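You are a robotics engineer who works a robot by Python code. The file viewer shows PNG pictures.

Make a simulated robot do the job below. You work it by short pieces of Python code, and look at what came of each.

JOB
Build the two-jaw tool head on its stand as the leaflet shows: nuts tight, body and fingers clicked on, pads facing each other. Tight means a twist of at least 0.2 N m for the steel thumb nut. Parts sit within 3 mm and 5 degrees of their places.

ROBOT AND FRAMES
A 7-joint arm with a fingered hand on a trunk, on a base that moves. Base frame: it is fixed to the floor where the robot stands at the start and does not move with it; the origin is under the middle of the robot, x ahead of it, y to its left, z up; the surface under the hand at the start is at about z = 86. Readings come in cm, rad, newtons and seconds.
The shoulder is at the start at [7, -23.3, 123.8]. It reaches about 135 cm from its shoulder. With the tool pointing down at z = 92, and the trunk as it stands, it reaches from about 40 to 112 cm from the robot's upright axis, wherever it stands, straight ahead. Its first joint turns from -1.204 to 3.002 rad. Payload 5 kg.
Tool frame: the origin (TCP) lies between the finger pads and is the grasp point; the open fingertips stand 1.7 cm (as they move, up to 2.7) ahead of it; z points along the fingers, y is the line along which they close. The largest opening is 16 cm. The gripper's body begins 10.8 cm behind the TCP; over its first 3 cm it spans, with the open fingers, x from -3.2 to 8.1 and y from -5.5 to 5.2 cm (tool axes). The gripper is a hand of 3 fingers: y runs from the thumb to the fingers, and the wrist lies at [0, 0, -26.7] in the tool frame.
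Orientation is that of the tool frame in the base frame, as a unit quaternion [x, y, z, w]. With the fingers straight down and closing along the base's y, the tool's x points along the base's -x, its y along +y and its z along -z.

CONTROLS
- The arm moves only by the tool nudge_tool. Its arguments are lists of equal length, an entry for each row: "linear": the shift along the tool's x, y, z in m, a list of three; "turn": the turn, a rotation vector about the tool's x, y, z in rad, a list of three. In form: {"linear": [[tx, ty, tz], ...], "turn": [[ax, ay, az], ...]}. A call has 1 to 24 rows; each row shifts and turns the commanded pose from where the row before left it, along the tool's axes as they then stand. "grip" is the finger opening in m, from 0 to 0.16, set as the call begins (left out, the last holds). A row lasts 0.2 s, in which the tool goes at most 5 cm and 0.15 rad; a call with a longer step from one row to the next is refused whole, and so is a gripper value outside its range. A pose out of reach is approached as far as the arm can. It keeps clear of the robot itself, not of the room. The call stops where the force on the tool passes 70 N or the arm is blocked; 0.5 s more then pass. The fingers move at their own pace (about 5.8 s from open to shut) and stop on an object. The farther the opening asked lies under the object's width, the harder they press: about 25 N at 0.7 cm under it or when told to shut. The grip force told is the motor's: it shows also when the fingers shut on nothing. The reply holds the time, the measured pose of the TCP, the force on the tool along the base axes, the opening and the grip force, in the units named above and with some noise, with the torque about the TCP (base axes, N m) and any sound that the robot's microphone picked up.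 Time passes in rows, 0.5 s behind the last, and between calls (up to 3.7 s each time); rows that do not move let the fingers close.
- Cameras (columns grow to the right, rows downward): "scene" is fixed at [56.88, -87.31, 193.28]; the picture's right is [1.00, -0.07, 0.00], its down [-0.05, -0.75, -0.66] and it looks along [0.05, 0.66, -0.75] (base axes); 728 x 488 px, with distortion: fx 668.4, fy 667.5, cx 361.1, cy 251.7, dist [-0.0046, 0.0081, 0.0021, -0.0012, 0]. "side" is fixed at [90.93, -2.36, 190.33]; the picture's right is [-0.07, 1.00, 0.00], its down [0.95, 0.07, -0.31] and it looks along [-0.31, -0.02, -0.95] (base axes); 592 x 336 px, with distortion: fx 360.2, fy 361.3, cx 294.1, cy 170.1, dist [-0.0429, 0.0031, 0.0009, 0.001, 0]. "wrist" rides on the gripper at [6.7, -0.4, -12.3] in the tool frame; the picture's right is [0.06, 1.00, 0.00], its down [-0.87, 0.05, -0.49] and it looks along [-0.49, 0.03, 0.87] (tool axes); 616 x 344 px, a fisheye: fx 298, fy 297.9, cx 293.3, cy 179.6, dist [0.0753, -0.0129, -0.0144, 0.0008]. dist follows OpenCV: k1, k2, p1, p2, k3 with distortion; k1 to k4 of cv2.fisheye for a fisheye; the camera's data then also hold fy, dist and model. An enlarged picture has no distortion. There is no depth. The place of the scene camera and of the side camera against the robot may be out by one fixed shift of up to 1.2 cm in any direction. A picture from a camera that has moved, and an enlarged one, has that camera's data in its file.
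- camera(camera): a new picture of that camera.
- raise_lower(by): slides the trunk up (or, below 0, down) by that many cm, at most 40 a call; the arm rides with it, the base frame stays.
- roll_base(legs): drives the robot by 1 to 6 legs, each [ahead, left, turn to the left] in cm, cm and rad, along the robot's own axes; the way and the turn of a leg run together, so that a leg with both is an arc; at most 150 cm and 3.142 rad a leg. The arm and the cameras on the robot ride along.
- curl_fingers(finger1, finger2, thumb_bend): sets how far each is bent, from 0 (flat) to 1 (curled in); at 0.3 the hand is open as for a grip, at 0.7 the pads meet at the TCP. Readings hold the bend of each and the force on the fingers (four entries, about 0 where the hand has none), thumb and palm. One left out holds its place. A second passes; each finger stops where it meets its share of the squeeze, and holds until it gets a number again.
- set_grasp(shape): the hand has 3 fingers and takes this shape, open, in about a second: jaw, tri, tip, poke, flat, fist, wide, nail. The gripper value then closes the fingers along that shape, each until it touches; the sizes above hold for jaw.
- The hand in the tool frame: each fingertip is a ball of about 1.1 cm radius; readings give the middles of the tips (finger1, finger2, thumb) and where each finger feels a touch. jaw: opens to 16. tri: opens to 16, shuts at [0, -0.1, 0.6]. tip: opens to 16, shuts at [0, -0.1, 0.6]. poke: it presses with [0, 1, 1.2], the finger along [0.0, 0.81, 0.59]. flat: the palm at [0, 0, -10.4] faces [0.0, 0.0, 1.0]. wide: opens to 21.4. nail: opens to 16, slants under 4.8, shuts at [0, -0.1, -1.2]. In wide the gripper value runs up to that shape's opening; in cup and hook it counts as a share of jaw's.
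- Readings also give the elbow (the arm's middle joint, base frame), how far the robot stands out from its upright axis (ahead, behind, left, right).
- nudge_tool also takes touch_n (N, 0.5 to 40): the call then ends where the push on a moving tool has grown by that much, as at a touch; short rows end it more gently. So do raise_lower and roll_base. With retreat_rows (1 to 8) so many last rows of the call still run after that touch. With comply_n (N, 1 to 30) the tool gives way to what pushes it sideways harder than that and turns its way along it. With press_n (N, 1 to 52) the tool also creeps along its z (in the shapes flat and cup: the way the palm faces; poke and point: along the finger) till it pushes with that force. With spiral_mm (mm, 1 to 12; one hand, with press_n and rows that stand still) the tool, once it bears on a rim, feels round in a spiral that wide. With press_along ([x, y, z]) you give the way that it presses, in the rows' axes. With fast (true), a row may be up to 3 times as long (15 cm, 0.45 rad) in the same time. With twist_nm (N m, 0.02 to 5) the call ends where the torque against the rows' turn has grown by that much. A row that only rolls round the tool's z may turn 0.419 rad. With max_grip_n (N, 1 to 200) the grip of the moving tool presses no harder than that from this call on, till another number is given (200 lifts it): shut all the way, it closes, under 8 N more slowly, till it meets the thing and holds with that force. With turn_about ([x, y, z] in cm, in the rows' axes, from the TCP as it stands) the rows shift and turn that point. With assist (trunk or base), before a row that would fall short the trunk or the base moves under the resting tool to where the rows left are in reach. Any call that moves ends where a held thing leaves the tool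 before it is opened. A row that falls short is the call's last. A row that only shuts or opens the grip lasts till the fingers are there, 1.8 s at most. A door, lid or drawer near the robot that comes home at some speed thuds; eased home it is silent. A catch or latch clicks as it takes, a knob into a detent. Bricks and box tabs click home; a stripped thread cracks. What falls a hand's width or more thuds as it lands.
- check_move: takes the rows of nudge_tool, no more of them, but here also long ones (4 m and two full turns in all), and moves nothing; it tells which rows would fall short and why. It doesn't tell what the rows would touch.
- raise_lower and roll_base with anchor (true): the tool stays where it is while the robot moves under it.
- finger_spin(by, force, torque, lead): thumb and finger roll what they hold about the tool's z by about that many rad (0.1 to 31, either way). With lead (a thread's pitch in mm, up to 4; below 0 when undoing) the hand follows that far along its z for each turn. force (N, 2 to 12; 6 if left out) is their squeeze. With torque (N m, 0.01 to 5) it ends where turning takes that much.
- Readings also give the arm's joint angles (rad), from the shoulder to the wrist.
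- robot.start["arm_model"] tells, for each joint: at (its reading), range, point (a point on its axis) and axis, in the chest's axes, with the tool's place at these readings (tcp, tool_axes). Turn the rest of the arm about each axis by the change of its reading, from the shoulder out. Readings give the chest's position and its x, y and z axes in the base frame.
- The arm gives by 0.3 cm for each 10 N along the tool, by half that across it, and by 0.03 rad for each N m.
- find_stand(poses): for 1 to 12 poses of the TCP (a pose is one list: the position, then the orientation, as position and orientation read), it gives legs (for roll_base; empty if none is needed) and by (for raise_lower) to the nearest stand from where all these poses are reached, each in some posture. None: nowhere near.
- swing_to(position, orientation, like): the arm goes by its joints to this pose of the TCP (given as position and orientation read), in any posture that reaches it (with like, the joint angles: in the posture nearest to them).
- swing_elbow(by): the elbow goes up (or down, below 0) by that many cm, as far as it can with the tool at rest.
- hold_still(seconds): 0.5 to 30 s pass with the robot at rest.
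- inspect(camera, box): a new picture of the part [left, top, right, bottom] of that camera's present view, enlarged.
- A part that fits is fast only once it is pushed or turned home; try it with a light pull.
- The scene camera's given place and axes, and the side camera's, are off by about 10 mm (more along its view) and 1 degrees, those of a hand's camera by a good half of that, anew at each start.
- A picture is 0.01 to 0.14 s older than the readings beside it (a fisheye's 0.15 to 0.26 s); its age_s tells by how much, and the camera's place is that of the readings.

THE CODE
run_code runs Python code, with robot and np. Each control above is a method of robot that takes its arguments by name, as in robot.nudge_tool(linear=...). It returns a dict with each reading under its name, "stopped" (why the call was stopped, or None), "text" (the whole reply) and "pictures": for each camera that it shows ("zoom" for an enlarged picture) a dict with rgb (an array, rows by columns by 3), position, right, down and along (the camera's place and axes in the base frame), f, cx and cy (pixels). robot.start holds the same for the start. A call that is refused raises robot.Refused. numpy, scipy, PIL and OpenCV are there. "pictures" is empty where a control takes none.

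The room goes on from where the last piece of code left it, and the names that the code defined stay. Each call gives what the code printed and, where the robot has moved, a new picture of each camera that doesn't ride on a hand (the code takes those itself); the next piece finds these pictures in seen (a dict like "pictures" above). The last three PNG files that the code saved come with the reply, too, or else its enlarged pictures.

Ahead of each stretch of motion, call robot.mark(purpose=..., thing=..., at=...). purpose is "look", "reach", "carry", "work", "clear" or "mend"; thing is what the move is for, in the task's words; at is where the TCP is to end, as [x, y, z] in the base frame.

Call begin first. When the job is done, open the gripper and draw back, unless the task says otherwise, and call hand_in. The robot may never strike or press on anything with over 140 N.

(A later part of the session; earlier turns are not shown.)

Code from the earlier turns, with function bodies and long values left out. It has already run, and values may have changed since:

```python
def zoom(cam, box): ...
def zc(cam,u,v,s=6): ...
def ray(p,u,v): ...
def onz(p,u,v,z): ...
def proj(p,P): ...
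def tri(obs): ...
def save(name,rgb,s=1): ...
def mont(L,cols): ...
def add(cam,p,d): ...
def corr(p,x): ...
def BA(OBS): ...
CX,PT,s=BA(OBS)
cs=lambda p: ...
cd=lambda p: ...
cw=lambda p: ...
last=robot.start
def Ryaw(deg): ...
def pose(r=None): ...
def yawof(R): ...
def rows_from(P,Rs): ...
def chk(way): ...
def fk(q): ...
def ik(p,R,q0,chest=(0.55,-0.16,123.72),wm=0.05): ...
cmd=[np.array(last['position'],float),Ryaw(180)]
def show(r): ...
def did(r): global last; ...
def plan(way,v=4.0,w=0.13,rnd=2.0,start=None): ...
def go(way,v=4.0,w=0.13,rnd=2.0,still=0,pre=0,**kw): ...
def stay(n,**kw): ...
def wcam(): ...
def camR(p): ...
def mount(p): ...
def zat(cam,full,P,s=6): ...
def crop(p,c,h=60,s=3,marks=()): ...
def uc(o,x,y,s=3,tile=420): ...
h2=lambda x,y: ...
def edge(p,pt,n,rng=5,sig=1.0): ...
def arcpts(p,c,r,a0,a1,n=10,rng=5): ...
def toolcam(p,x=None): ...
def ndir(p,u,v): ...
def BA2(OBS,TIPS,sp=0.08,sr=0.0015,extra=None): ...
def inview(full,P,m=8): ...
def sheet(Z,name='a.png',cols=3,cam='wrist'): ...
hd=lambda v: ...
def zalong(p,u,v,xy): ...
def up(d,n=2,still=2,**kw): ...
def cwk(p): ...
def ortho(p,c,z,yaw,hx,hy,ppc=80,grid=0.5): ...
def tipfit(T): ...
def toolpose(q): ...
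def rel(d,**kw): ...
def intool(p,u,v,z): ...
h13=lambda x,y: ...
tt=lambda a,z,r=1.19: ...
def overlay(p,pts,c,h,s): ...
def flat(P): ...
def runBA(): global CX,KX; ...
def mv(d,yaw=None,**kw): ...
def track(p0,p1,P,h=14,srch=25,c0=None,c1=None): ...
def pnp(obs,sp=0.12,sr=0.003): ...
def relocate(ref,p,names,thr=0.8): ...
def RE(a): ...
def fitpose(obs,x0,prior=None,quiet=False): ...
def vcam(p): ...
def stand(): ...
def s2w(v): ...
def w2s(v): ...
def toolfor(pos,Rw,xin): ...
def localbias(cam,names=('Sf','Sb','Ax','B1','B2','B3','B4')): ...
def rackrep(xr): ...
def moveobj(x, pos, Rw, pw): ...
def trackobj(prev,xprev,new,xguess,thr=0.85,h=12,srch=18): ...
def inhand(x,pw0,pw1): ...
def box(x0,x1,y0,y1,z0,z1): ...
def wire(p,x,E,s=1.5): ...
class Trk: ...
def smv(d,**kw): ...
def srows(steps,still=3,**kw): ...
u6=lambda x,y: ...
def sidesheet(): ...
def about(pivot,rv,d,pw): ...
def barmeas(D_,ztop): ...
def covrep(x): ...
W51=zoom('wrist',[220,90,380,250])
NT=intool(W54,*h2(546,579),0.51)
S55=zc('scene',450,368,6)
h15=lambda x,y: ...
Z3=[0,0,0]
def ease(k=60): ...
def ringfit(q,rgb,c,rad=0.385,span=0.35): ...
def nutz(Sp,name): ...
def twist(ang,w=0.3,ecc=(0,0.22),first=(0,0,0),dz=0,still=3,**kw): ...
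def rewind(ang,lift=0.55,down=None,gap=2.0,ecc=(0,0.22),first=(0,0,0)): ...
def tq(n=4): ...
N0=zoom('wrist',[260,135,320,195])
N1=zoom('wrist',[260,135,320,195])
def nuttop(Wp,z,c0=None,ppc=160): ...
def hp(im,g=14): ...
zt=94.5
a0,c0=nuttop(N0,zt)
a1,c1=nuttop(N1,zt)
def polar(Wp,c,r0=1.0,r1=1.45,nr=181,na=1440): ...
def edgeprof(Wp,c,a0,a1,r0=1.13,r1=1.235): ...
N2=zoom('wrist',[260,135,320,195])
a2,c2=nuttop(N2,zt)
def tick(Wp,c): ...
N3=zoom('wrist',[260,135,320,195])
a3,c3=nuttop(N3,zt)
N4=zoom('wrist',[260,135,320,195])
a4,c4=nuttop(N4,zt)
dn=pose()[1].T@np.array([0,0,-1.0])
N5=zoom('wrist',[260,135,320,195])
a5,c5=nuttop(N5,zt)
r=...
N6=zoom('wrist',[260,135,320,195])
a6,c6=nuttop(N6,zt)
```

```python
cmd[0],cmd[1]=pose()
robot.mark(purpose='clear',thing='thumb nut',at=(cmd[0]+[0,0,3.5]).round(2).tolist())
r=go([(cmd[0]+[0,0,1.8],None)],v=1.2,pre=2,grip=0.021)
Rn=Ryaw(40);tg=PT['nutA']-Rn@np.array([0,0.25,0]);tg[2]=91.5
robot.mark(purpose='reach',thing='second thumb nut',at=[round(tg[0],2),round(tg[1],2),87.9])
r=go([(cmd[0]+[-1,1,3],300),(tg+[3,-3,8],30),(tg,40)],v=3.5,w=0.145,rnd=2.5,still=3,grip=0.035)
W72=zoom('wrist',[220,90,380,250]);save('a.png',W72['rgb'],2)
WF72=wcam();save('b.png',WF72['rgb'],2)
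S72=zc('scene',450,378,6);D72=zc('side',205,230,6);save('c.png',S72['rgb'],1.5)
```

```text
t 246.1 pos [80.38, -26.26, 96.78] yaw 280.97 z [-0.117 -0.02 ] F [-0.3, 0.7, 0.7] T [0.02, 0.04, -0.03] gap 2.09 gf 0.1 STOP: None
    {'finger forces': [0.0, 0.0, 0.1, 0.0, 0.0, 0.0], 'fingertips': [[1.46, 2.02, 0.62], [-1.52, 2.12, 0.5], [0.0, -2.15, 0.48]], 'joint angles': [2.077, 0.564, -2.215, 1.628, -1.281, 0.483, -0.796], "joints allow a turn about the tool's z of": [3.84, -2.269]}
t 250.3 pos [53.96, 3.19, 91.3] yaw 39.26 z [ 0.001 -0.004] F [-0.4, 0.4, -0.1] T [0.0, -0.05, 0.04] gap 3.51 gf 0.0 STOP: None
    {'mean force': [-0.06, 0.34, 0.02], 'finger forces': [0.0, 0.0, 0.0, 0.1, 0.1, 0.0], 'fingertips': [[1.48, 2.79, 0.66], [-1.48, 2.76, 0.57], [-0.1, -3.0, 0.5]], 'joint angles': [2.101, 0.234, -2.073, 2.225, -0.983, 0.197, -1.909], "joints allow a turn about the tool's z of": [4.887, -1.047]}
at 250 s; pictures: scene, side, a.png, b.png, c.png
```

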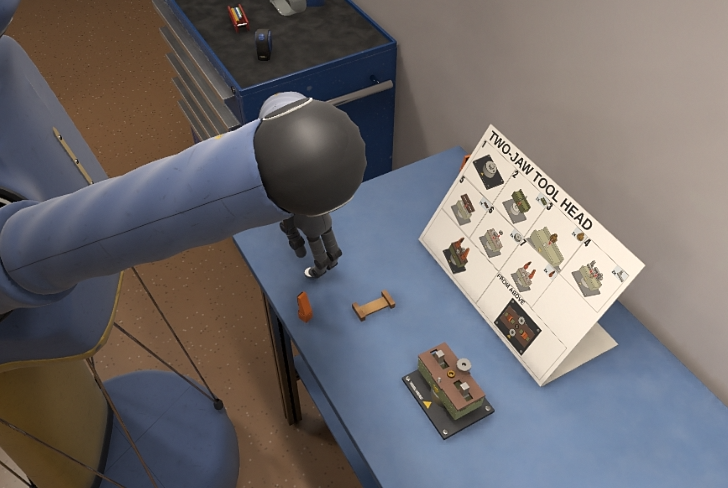

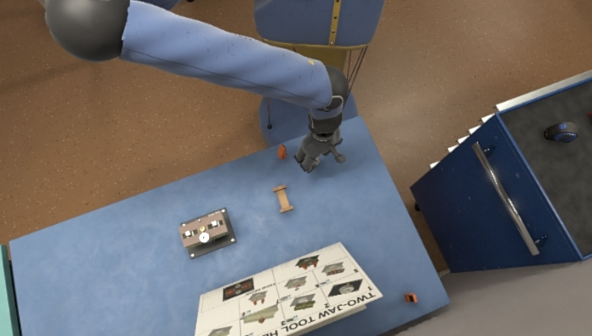

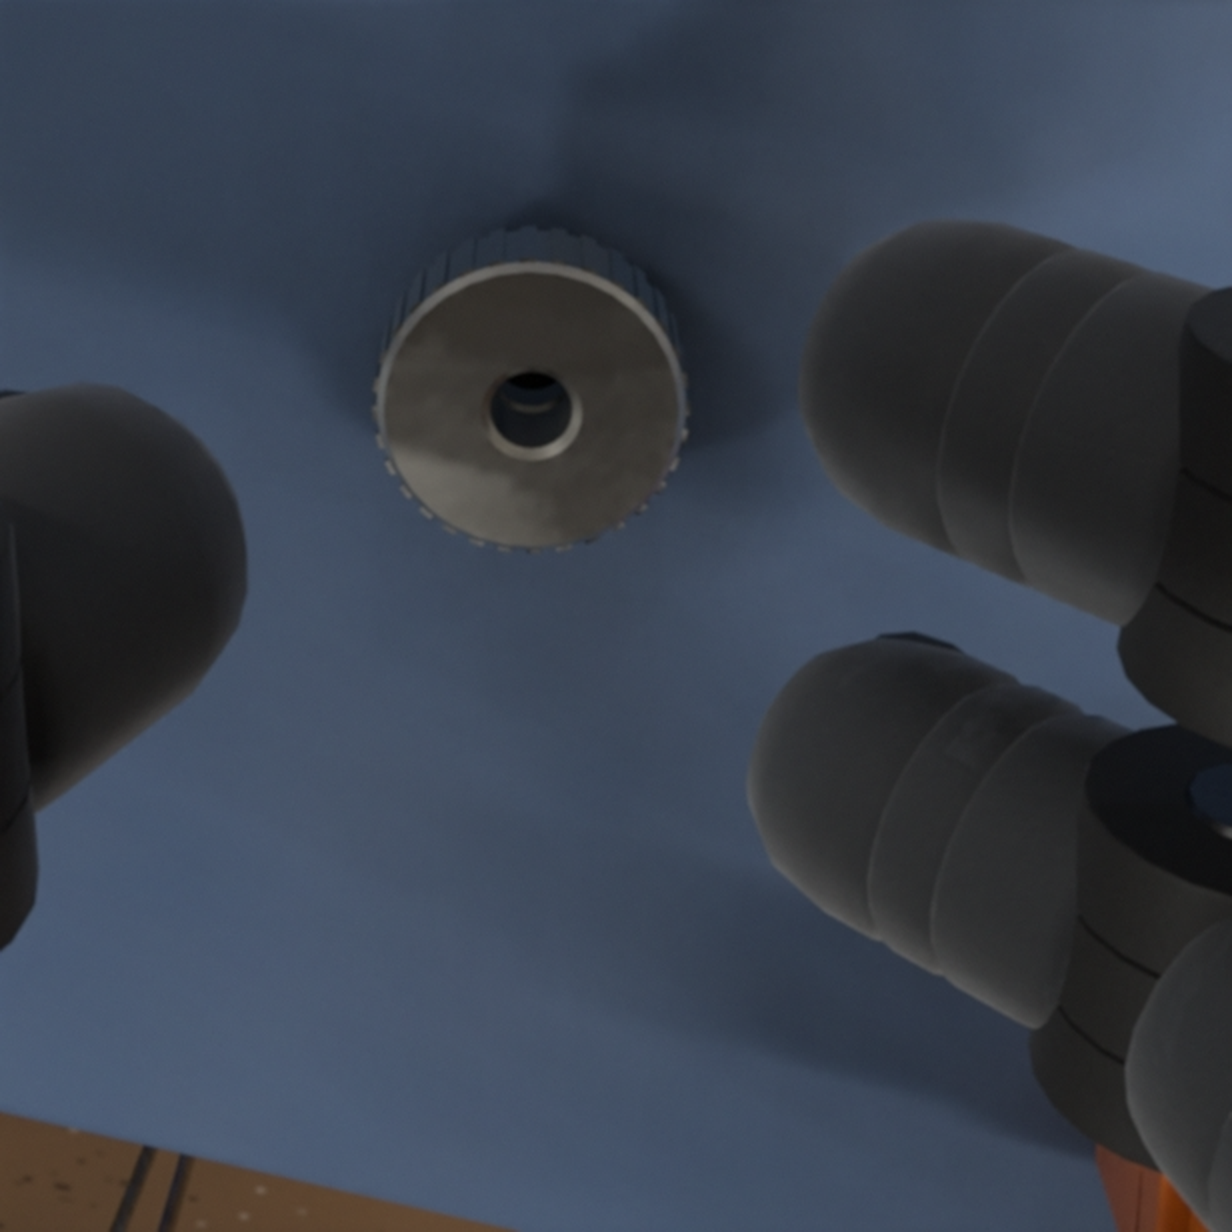

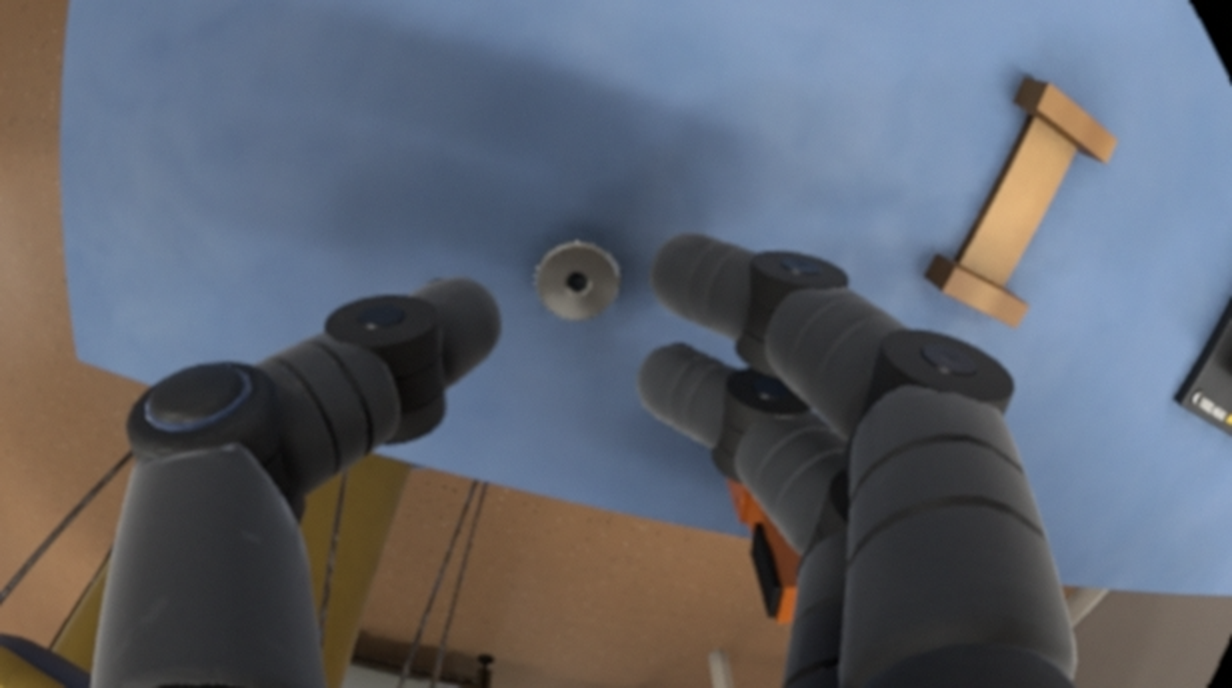

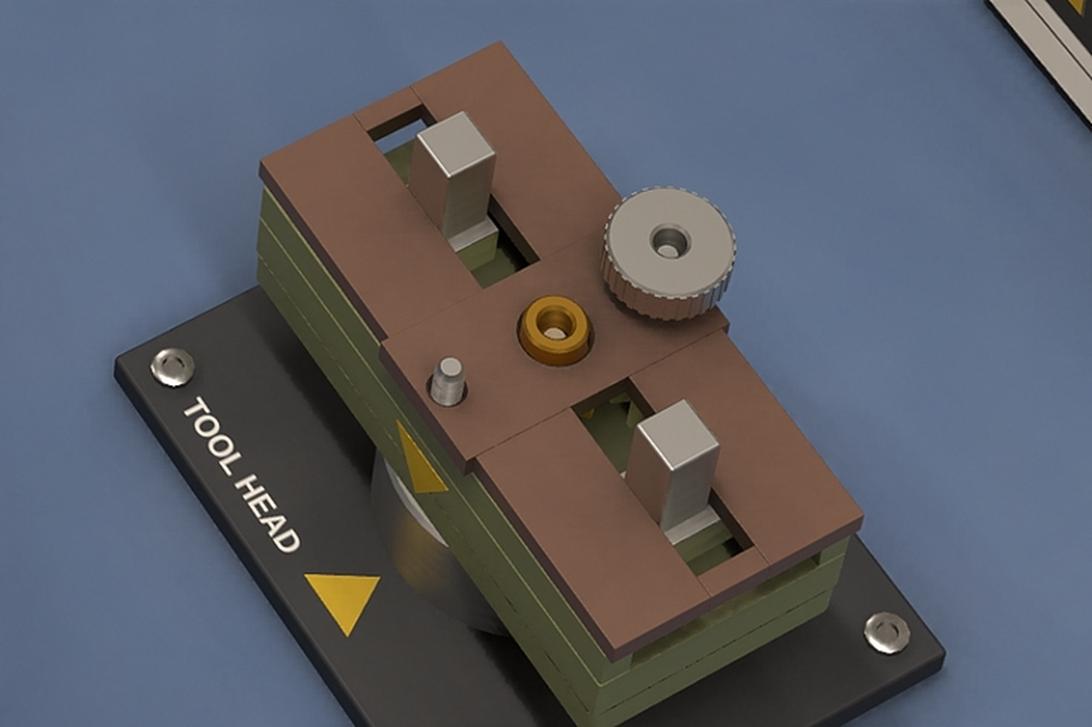

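```python
cmd[0]=pose()[0].copy();cmd[1]=Ryaw(39.26)
nt=intool(W72,*h2(534,414),91.3-87.4);print(nt)
print(np.linalg.norm(intool(W72,*h2(372,408),3.9)-intool(W72,*h2(690,408),3.9)),np.linalg.norm(intool(W51,*h2(385,362),4.09)-intool(W51,*h2(707,362),4.09)))
tgt=cmd[0]+cmd[1]@np.array([nt[0]-0.04,nt[1]-0.25,0]);tgt[2]=87.5
r=go([(np.r_[tgt[:2],89.6],None),(np.r_[tgt[:2],88.4],None)],v=1.5,rnd=0.5)
r=go([(tgt,None)],v=0.2,touch_n=2.5,still=2)
W73=zoom('wrist',[220,90,380,250]);save('a.png',W73['rgb'],2)
print(ringfit(toolcam(W73),W73['rgb'],np.array([0,.22,0.51])))
```

```text
[-0.266  0.148  3.9  ]
2.5709961979373843 2.60416805888689
t 251.6 pos [53.67, 2.94, 88.3] yaw 39.26 z [ 0.001 -0.002] F [-1.1, 1.0, 0.9] T [0.01, -0.02, 0.01] gap 3.51 gf 0.0 STOP: None
    {'finger forces': [0.1, 0.0, 0.0, 0.1, 0.1, 0.1], 'fingertips': [[1.48, 2.79, 0.66], [-1.48, 2.76, 0.57], [-0.1, -3.0, 0.5]], 'joint angles': [2.063, 0.22, -2.103, 2.225, -0.969, 0.143, -1.909], "joints allow a turn about the tool's z of": [4.887, -1.047]}
t 253.4 pos [53.77, 2.97, 87.78] yaw 39.26 z [ 0.001 -0.004] F [-0.1, -0.1, 0.6] T [0.0, 0.01, 0.02] gap 3.57 gf 0.1 STOP: stopped in row 7: the force on the tool changed by as much as was asked; the commanded pose now lies on the row's line, as far along as the tool got
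    {'finger forces': [0.0, 0.3, 0.1, 0.1, 0.1, 0.0], 'fingertips': [[1.48, 2.79, 0.66], [-1.48, 2.76, 0.57], [-0.1, -3.0, 0.5]], 'touch': [None, [-1.53, 2.64, 1.96], None], 'joint angles': [2.053, 0.216, -2.107, 2.222, -0.969, 0.134, -1.909], "joints allow a turn about the tool's z of": [4.887, -1.047], 'stopped in row 7': "the force on the tool changed by as much as was asked; the commanded pose now lies on the row's line, as far along as the tool got"}
(array([-0.059,  0.241,  0.51 ]), np.float64(0.5708236694335938))
at 253 s; pictures: scene, side, a.png
```

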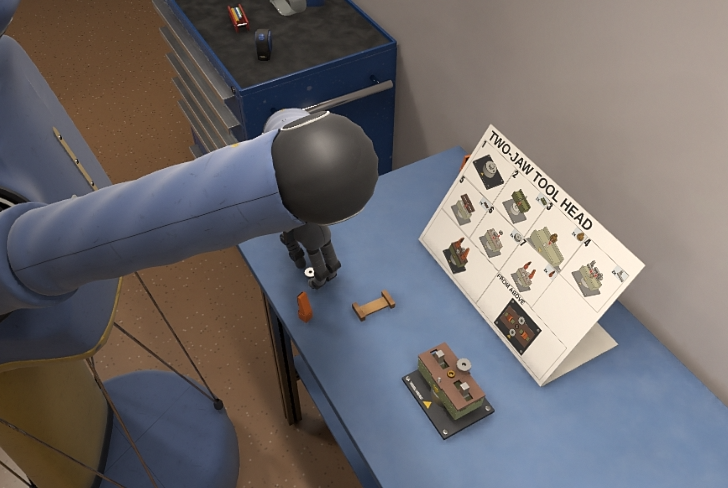

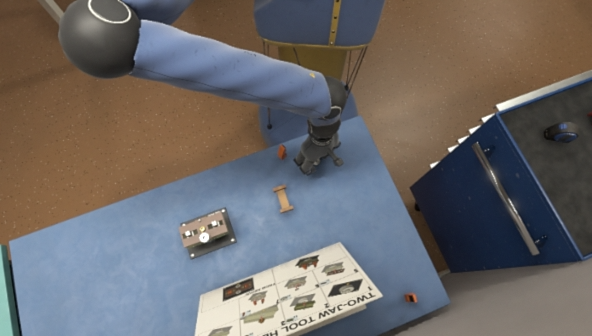

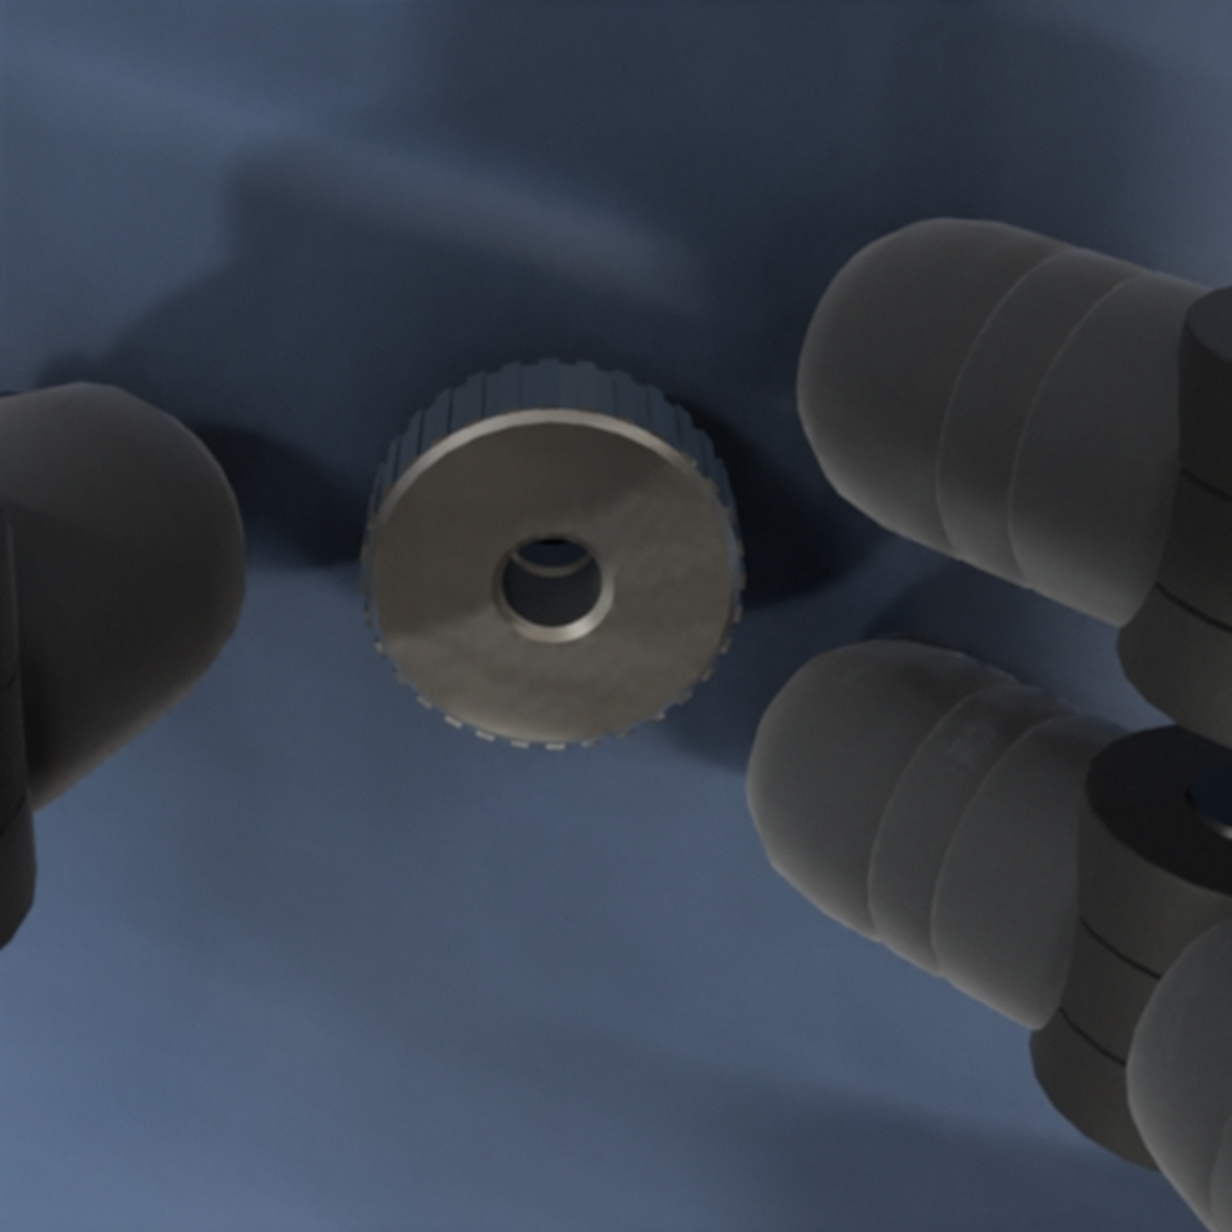

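```python
r=stay(5,grip=0.0,max_grip_n=8)
robot.mark(purpose='carry',thing='second thumb nut',at=(PT['Sf']+[0,0,1.35]).round(2).tolist())
r=mv([0,0,2.5],v=0.8)
assert r['gripper_force']>5 and min(r['finger forces'][0],r['finger forces'][4])>1.5 and not r['stopped']
cmd[0]=pose()[0].copy();cmd[1]=Ryaw(39.26)
Rn=Ryaw(10);tg=PT['Sf']+[-0.02,0.1,1.6]-Rn@(NT+[0,0,1.35]);print(tg)
r=go([(cmd[0]+[3,0.5,8],35),(tg+[-3,3,2.0],12),(tg,10)],v=2.8,rnd=2.5,still=3)
W74=zoom('wrist',[200,70,400,270]);save('a.png',W74['rgb'],2)
S74=zc('scene',450,368,6);D74=zc('side',205,230,6);save('b.png',S74['rgb'],1.5);save('c.png',D74['rgb'],1.5)
```

```text
t 255.5 pos [53.55, 2.88, 87.87] yaw 39.26 z [ 0.001 -0.004] F [0.3, -1.0, 0.3] T [0.0, 0.03, 0.01] gap 1.56 gf 7.0 STOP: None
    {'mean force': [-0.17, -0.16, 0.41], 'finger forces': [3.3, 2.1, 0.1, 0.1, 5.4, 0.0], 'fingertips': [[1.5, 1.77, 0.62], [-1.54, 1.65, 0.61], [0.01, -1.96, 0.4]], 'touch': [[0.85, 1.17, 0.61], [-0.75, 1.01, 0.54], [-0.05, -1.08, 0.49]], 'joint angles': [2.053, 0.218, -2.107, 2.225, -0.969, 0.133, -1.908], "joints allow a turn about the tool's z of": [4.887, -1.047]}
t 256.9 pos [53.64, 3.01, 90.38] yaw 39.26 z [ 0.003 -0.001] F [-0.9, 0.6, -0.4] T [0.01, -0.01, -0.01] gap 1.56 gf 8.5 STOP: None
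    {'finger forces': [4.0, 2.8, 0.0, 0.0, 6.4, 0.0], 'fingertips': [[1.5, 1.77, 0.62], [-1.54, 1.65, 0.61], [-0.1, -2.05, 0.49]], 'touch': [[0.97, 1.05, 0.57], [-0.92, 1.04, 0.6], [-0.08, -0.88, 0.54]], 'joint angles': [2.086, 0.232, -2.079, 2.231, -0.983, 0.176, -1.906], "joints allow a turn about the tool's z of": [4.887, -1.047]}
[ 75.609 -28.295  97.742]
t 261.4 pos [75.66, -28.37, 98.01] yaw 10.33 z [-0.001 -0.006] F [0.0, -0.3, 0.3] T [0.0, -0.01, -0.01] gap 1.58 gf 7.9 STOP: None
    {'mean force': [0.15, -0.13, -0.46], 'finger forces': [4.5, 2.7, 0.0, 0.0, 6.6, 0.1], 'fingertips': [[1.5, 1.77, 0.62], [-1.54, 1.65, 0.61], [-0.07, -1.91, 0.39]], 'touch': [[0.99, 1.15, 0.6], [-0.95, 0.99, 0.64], [-0.05, -0.97, 0.33]], 'joint angles': [2.189, 0.677, -2.267, 1.857, -1.178, 0.365, -2.234], "joints allow a turn about the tool's z of": [5.236, -0.698]}
at 261 s; pictures: scene, side, a.png, b.png, c.png
```

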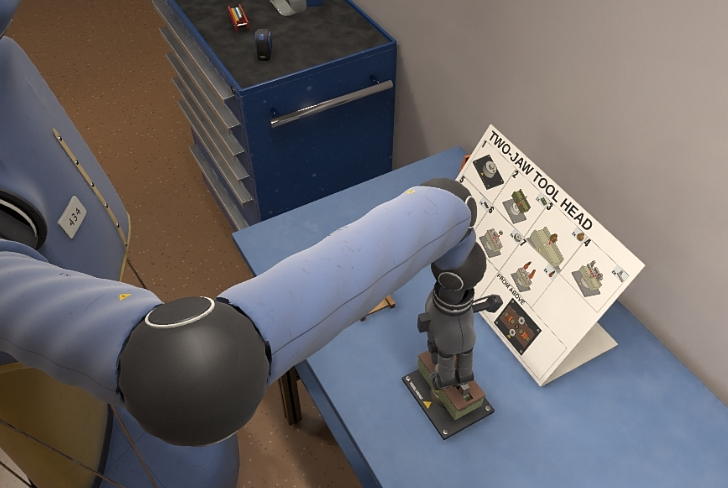

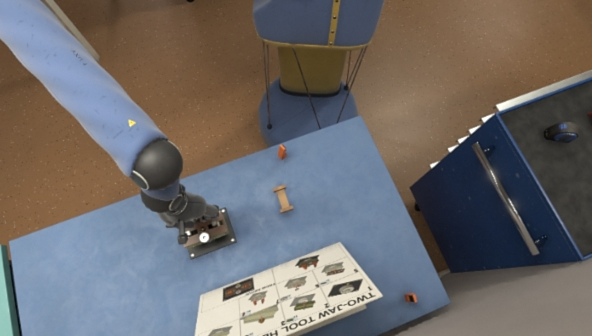

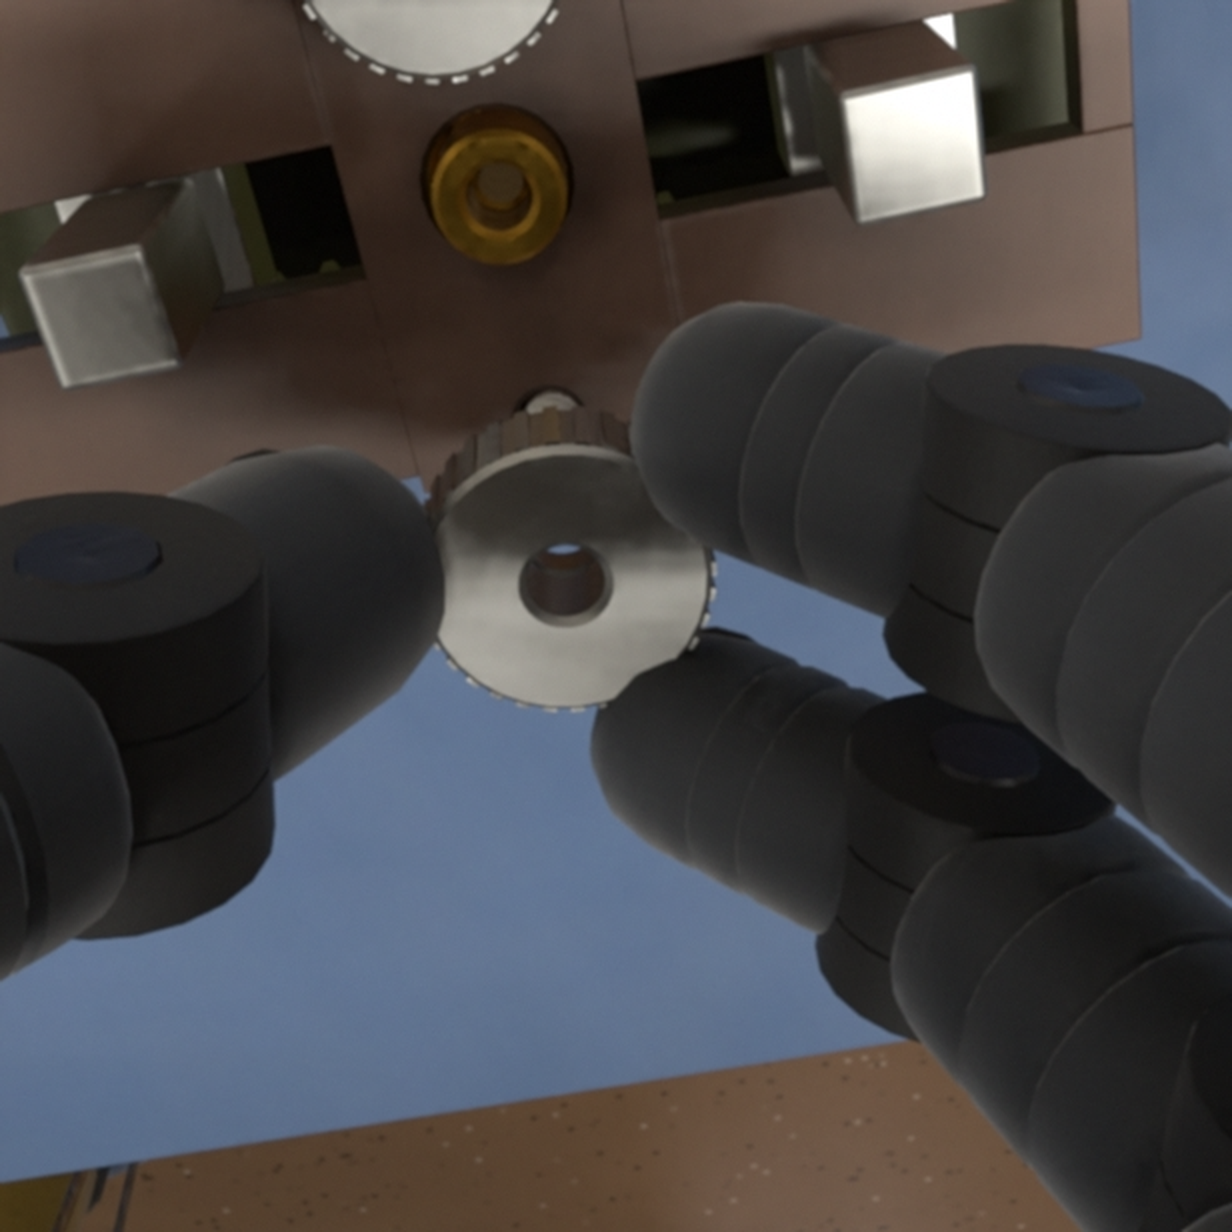

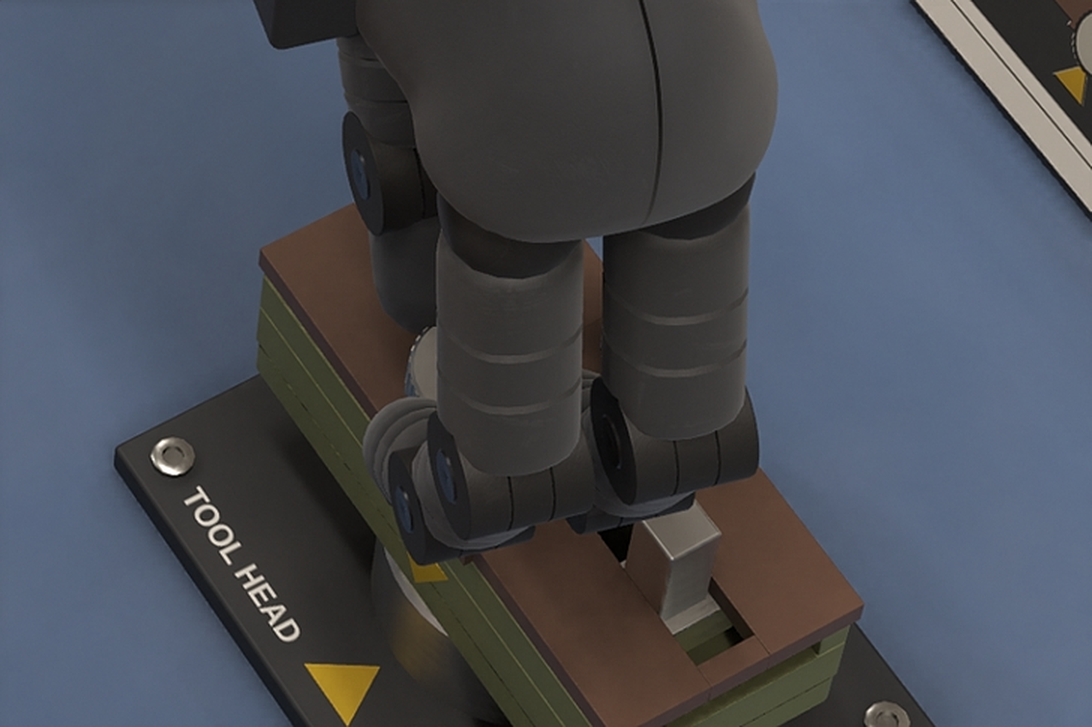

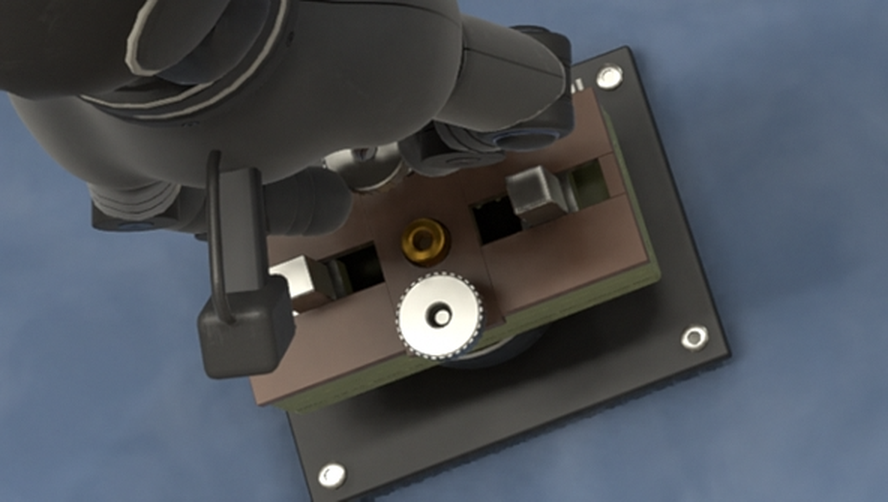

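```python
zp=s2w([0,0,3.58])[2]
PLn=onz(cs(S72),*h15(456.5,143.7),zp);PRn=onz(cs(S72),*h15(678.3,434.8),zp)
PLo=onz(cs(S55),*h15(458.5,235.5),zp);PRo=onz(cs(S55),*h15(676.5,522),zp)
print(w2s(PLn),w2s(PRn),w2s(PLo),w2s(PRo),w2s(PT['PL']),w2s(PT['PR']))
PT['PL2']=PT['PL']+PLn-PLo;PT['PR2']=PT['PR']+PRn-PRo
print(w2s(PT['PL2']),w2s(PT['PR2']))
def diag(a,b,c,d):
    H=lambda p:np.r_[p,1.];x=np.cross(np.cross(H(a),H(c)),np.cross(H(b),H(d)));return x[:2]/x[2]
pl=diag((20,269),(140,244),(182,363),(64,388));pr=diag((841,93),(974,66),(984,198),(858,222))
pnp([(W74,PT['PL2'],np.array(h2(*pl))),(W74,PT['PR2'],np.array(h2(*pr))),(W74,PT['hub'],np.array(h2(499,196))),(W74,PT['Ax'],np.array(h2(501,182)))])
t,R=toolpose(cwk(W74));print(t,yawof(R),R[:,2])
NT2=intool(W74,*h2(565.5,584),0.55);print(NT2)
print('nut top',w2s(t+R@NT2),'bottom',w2s(t+R@(NT2+[0,0,1.3])),'Sf',w2s(PT['Sf']))
print(w2s(onz(cwk(W74),*h2(550,418),s2w([0,0,1.7])[2])))
```

```text
[-3.685 -0.041  3.58 ] [ 3.778 -0.021  3.58 ] [-3.62  -0.038  3.58 ] [ 3.723 -0.023  3.58 ] [-3.621 -0.037  3.578] [ 3.717 -0.013  3.581]
[-3.686 -0.04   3.578] [ 3.773 -0.011  3.581]
pnp [-0.017  0.044 -0.027  0.002 -0.    -0.001] [1.5 0.9 0.8 1.9]
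[ 75.656 -28.459  97.88 ] 10.25768235275863 [-0.    -0.002 -1.   ]
[0.009 0.289 0.55 ]
nut top [ 0.13  -2.52   5.686] bottom [ 0.132 -2.521  4.386] Sf [-0.    -2.544  2.637]
[-0.029 -2.531  1.7  ]
at 261 s; pictures: none, as the robot has not moved
```

```python
r=srows([[-0.07,-0.01,-0.5],[-0.06,-0.01,-0.7],[0,0,-0.3]],still=0)
r=srows([[0,0,-0.12]]*10,still=2,touch_n=3)
W75=zoom('wrist',[200,70,400,270]);save('a.png',W75['rgb'],2)
D75=zc('side',205,230,6);save('c.png',D75['rgb'],1.5)
t,R=relocate(W74,W75,['PL2','PR2','hub'])
c,s=ringfit(toolcam(W75),W75['rgb'],np.array([0,.22,0.52]));print(c,s,w2s(t+R@c))
```

```text
t 262.3 pos [75.61, -28.2, 96.41] yaw 10.21 z [ 0.001 -0.006] F [-0.4, -0.8, -0.2] T [-0.03, -0.01, 0.03] gap 1.58 gf 7.9 STOP: None
    {'finger forces': [4.5, 2.7, 0.0, 0.1, 6.6, 0.0], 'fingertips': [[1.5, 1.77, 0.62], [-1.54, 1.65, 0.61], [-0.07, -1.91, 0.39]], 'touch': [[1.05, 1.11, 0.64], [-0.84, 0.99, 0.61], [-0.04, -0.97, 0.49]], 'joint angles': [2.168, 0.677, -2.269, 1.862, -1.166, 0.344, -2.227], "joints allow a turn about the tool's z of": [5.236, -0.873]}
t 264.4 pos [75.53, -28.18, 95.63] yaw 10.33 z [ 0.    -0.002] F [-1.2, -0.7, -0.7] T [0.0, -0.02, -0.04] gap 1.58 gf 7.8 STOP: stopped in row 8: the force on the tool changed by as much as was asked; the commanded pose now lies on the row's line, as far along as the tool got
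    {'finger forces': [4.4, 4.0, 0.0, 0.0, 6.2, 0.0], 'fingertips': [[1.5, 1.77, 0.62], [-1.54, 1.65, 0.61], [-0.07, -1.91, 0.39]], 'touch': [[0.93, 1.09, 0.64], [-0.87, 1.1, 0.62], [-0.1, -0.99, 0.4]], 'joint angles': [2.124, 0.698, -2.217, 1.859, -1.204, 0.316, -2.238], "joints allow a turn about the tool's z of": [5.236, -0.873], 'stopped in row 8': "the force on the tool changed by as much as was asked; the commanded pose now lies on the row's line, as far along as the tool got"}
PL2 0.85; PR2 0.99; hub 0.8; pnp [ 0.187  0.021 -0.195 -0.001  0.     0.006] [ 7.8  2.8 10.5]
tool [ 75.661 -28.441  95.639] yaw 9.96 [ 0.001 -0.009 -1.   ] read [75.53, -28.18, 95.63] cmd [ 75.53 -28.18  95.63]
[-0.082  0.292  0.52 ] 0.6904247999191284 [ 0.097 -2.6    3.477]
at 264 s; pictures: scene, side, a.png, c.png
```

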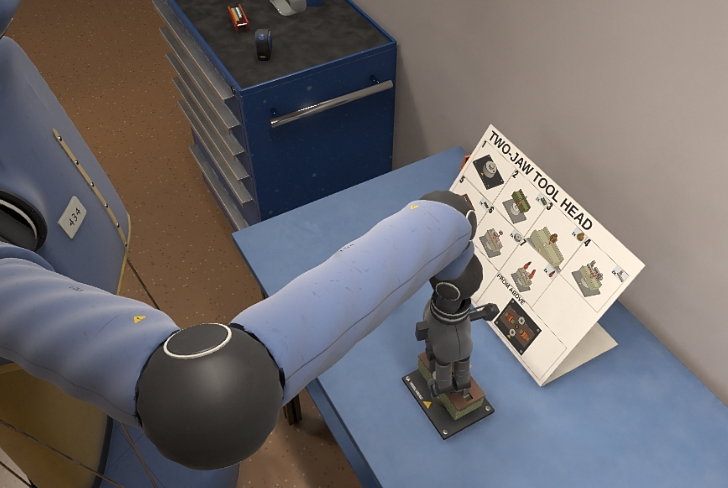

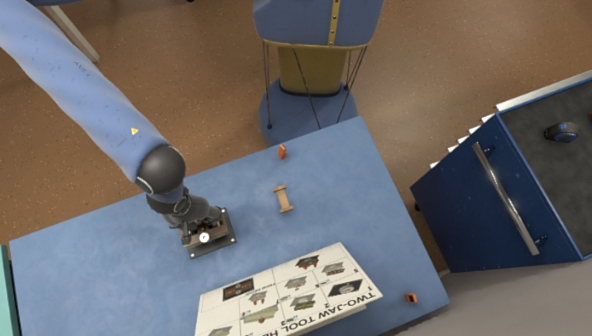

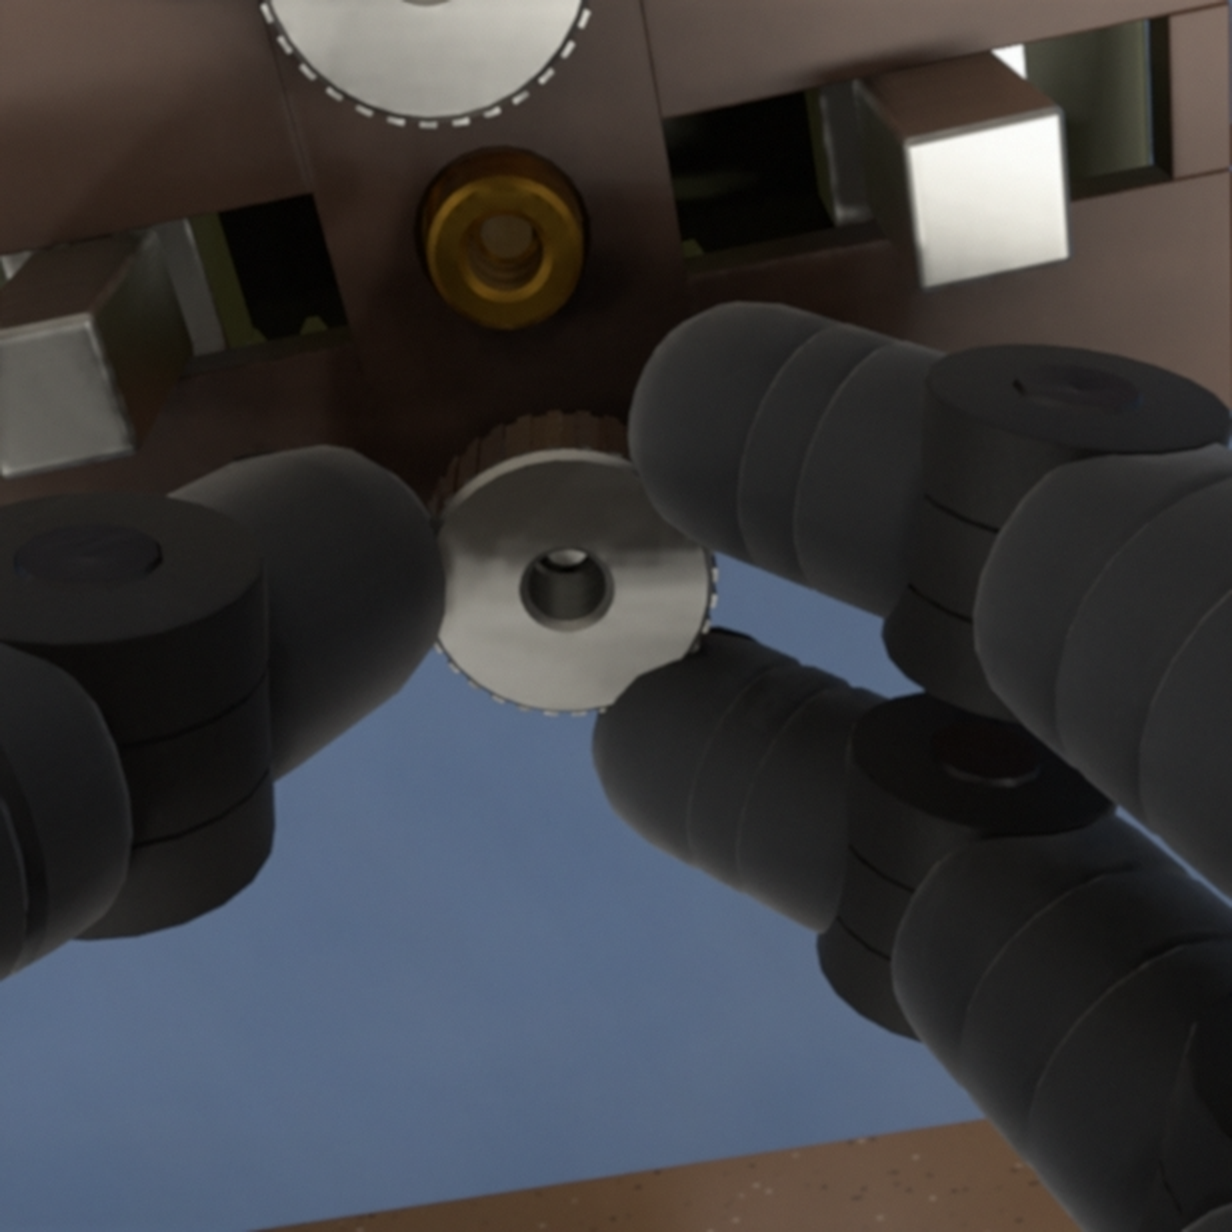

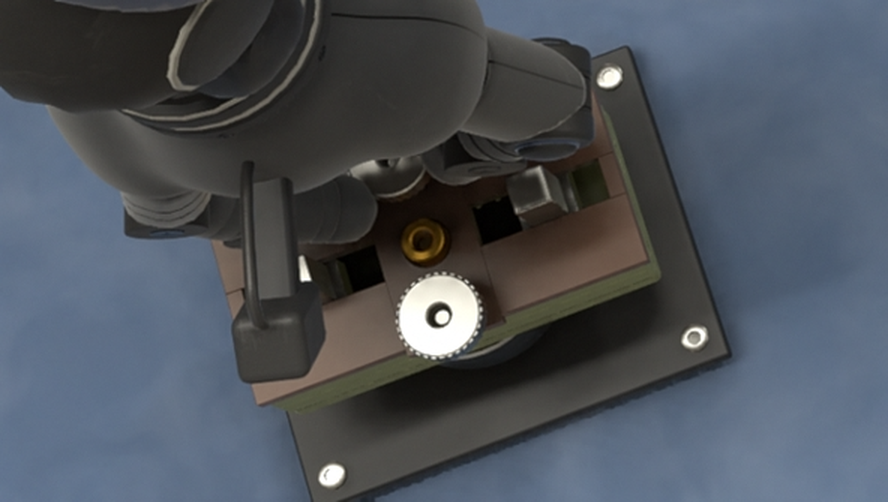

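```python
robot.mark(purpose='work',thing='second thumb nut',at=[75.5,-28.3,95.9])
r=did(robot.nudge_tool(linear=[Z3,[-0.0003,0.0003,-0.0018],[0,0,-0.0018]],turn=[Z3]*3,grip=0.019))
r=stay(2,grip=0.0,max_grip_n=6)
r=twist(5.15,0.3,dz=0.05,twist_nm=0.1,still=2)
M1=zoom('wrist',[260,130,320,190])
S76=zc('scene',450,378,6);print(nutz(S76,'Sf'))
assert not r['stopped']
r=rewind(5.8,lift=0.6,down=0.6,first=ease(),gap=1.95)
r=stay(2,grip=0.0,max_grip_n=6)
M2=zoom('wrist',[260,130,320,190])
save('a.png',np.hstack([M1['rgb'],M2['rgb']]));save('b.png',S76['rgb'],1.5)
```

```text
t 265.5 pos [75.5, -28.12, 96.01] yaw 10.33 z [ 0.    -0.002] F [-1.0, -0.4, -0.8] T [0.02, 0.03, -0.04] gap 1.82 gf 0.1 STOP: None
    {'finger forces': [0.3, 0.8, 0.0, 0.1, 0.2, 0.0], 'fingertips': [[1.54, 1.98, 0.58], [-1.5, 1.86, 0.73], [0.0, -2.04, 0.36]], 'touch': [[0.85, 1.21, 0.74], [-0.77, 1.24, 0.73], None], 'joint angles': [2.128, 0.698, -2.213, 1.859, -1.208, 0.319, -2.238], "joints allow a turn about the tool's z of": [5.236, -0.873]}
t 266.4 pos [75.52, -28.13, 96.06] yaw 10.33 z [ 0.    -0.002] F [-1.0, -0.7, 1.2] T [0.0, 0.0, -0.04] gap 1.52 gf 4.1 STOP: None
    {'mean force': [-0.18, -0.16, 0.59], 'finger forces': [1.6, 1.6, 0.0, 0.0, 2.7, 0.0], 'fingertips': [[1.49, 1.8, 0.61], [-1.51, 1.74, 0.63], [0.03, -1.86, 0.5]], 'touch': [[0.96, 1.09, 0.83], [-0.84, 1.18, 0.89], [-0.11, -0.9, 0.94]], 'joint angles': [2.128, 0.698, -2.213, 1.857, -1.208, 0.321, -2.238], "joints allow a turn about the tool's z of": [5.236, -0.873]}
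t 270.7 pos [75.41, -28.32, 96.09] yaw 74.72 z [ 0.002 -0.006] F [-1.5, -1.0, 4.0] T [-0.04, 0.01, 0.01] gap 1.39 gf 5.3 STOP: None
    {'mean force': [-1.58, -2.7, 4.4], 'finger forces': [1.4, 2.4, 0.0, 0.0, 4.4, 0.0], 'fingertips': [[1.51, 1.59, 0.56], [-1.47, 1.63, 0.56], [0.02, -1.65, 0.47]], 'touch': [[0.91, 1.07, 0.99], [-1.03, 1.16, 1.07], [0.05, -0.98, 0.97]], 'joint angles': [2.068, 0.731, -2.112, 1.855, -1.29, 0.283, 2.901], "joints allow a turn about the tool's z of": [0.0, -5.934]}
(np.float64(3.33), array([302.15, 231.42]), np.float64(0.58))
t 275.4 pos [75.5, -28.28, 96.02] yaw 47.18 z [ 0.002 -0.004] F [-0.6, -0.6, -0.3] T [0.03, -0.05, -0.01] gap 2.06 gf 0.1 STOP: None
    {'mean force': [0.05, -0.04, 0.23], 'finger forces': [0.1, 0.1, 0.0, 0.1, 0.0, 0.0], 'fingertips': [[1.5, 2.09, 0.56], [-1.51, 1.98, 0.59], [-0.04, -2.08, 0.38]], 'joint angles': [2.285, 0.586, -2.487, 1.883, -0.96, 0.408, -2.813], "joints allow a turn about the tool's z of": [5.934, -0.175]}
t 276.7 pos [75.47, -28.27, 96.02] yaw 47.18 z [ 0.002 -0.004] F [0.2, 0.5, 0.8] T [0.0, -0.03, -0.01] gap 1.46 gf 4.3 STOP: None
    {'mean force': [0.3, 0.02, 0.89], 'finger forces': [1.5, 2.2, 0.0, 0.1, 3.0, 0.0], 'fingertips': [[1.48, 1.63, 0.57], [-1.52, 1.8, 0.61], [-0.09, -1.83, 0.43]], 'touch': [[0.79, 1.19, 1.0], [-0.92, 1.27, 0.9], [0.02, -0.99, 1.08]], 'joint angles': [2.286, 0.586, -2.487, 1.885, -0.96, 0.407, -2.812], "joints allow a turn about the tool's z of": [5.934, -0.175]}
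at 277 s; pictures: scene, side, a.png, b.png
```

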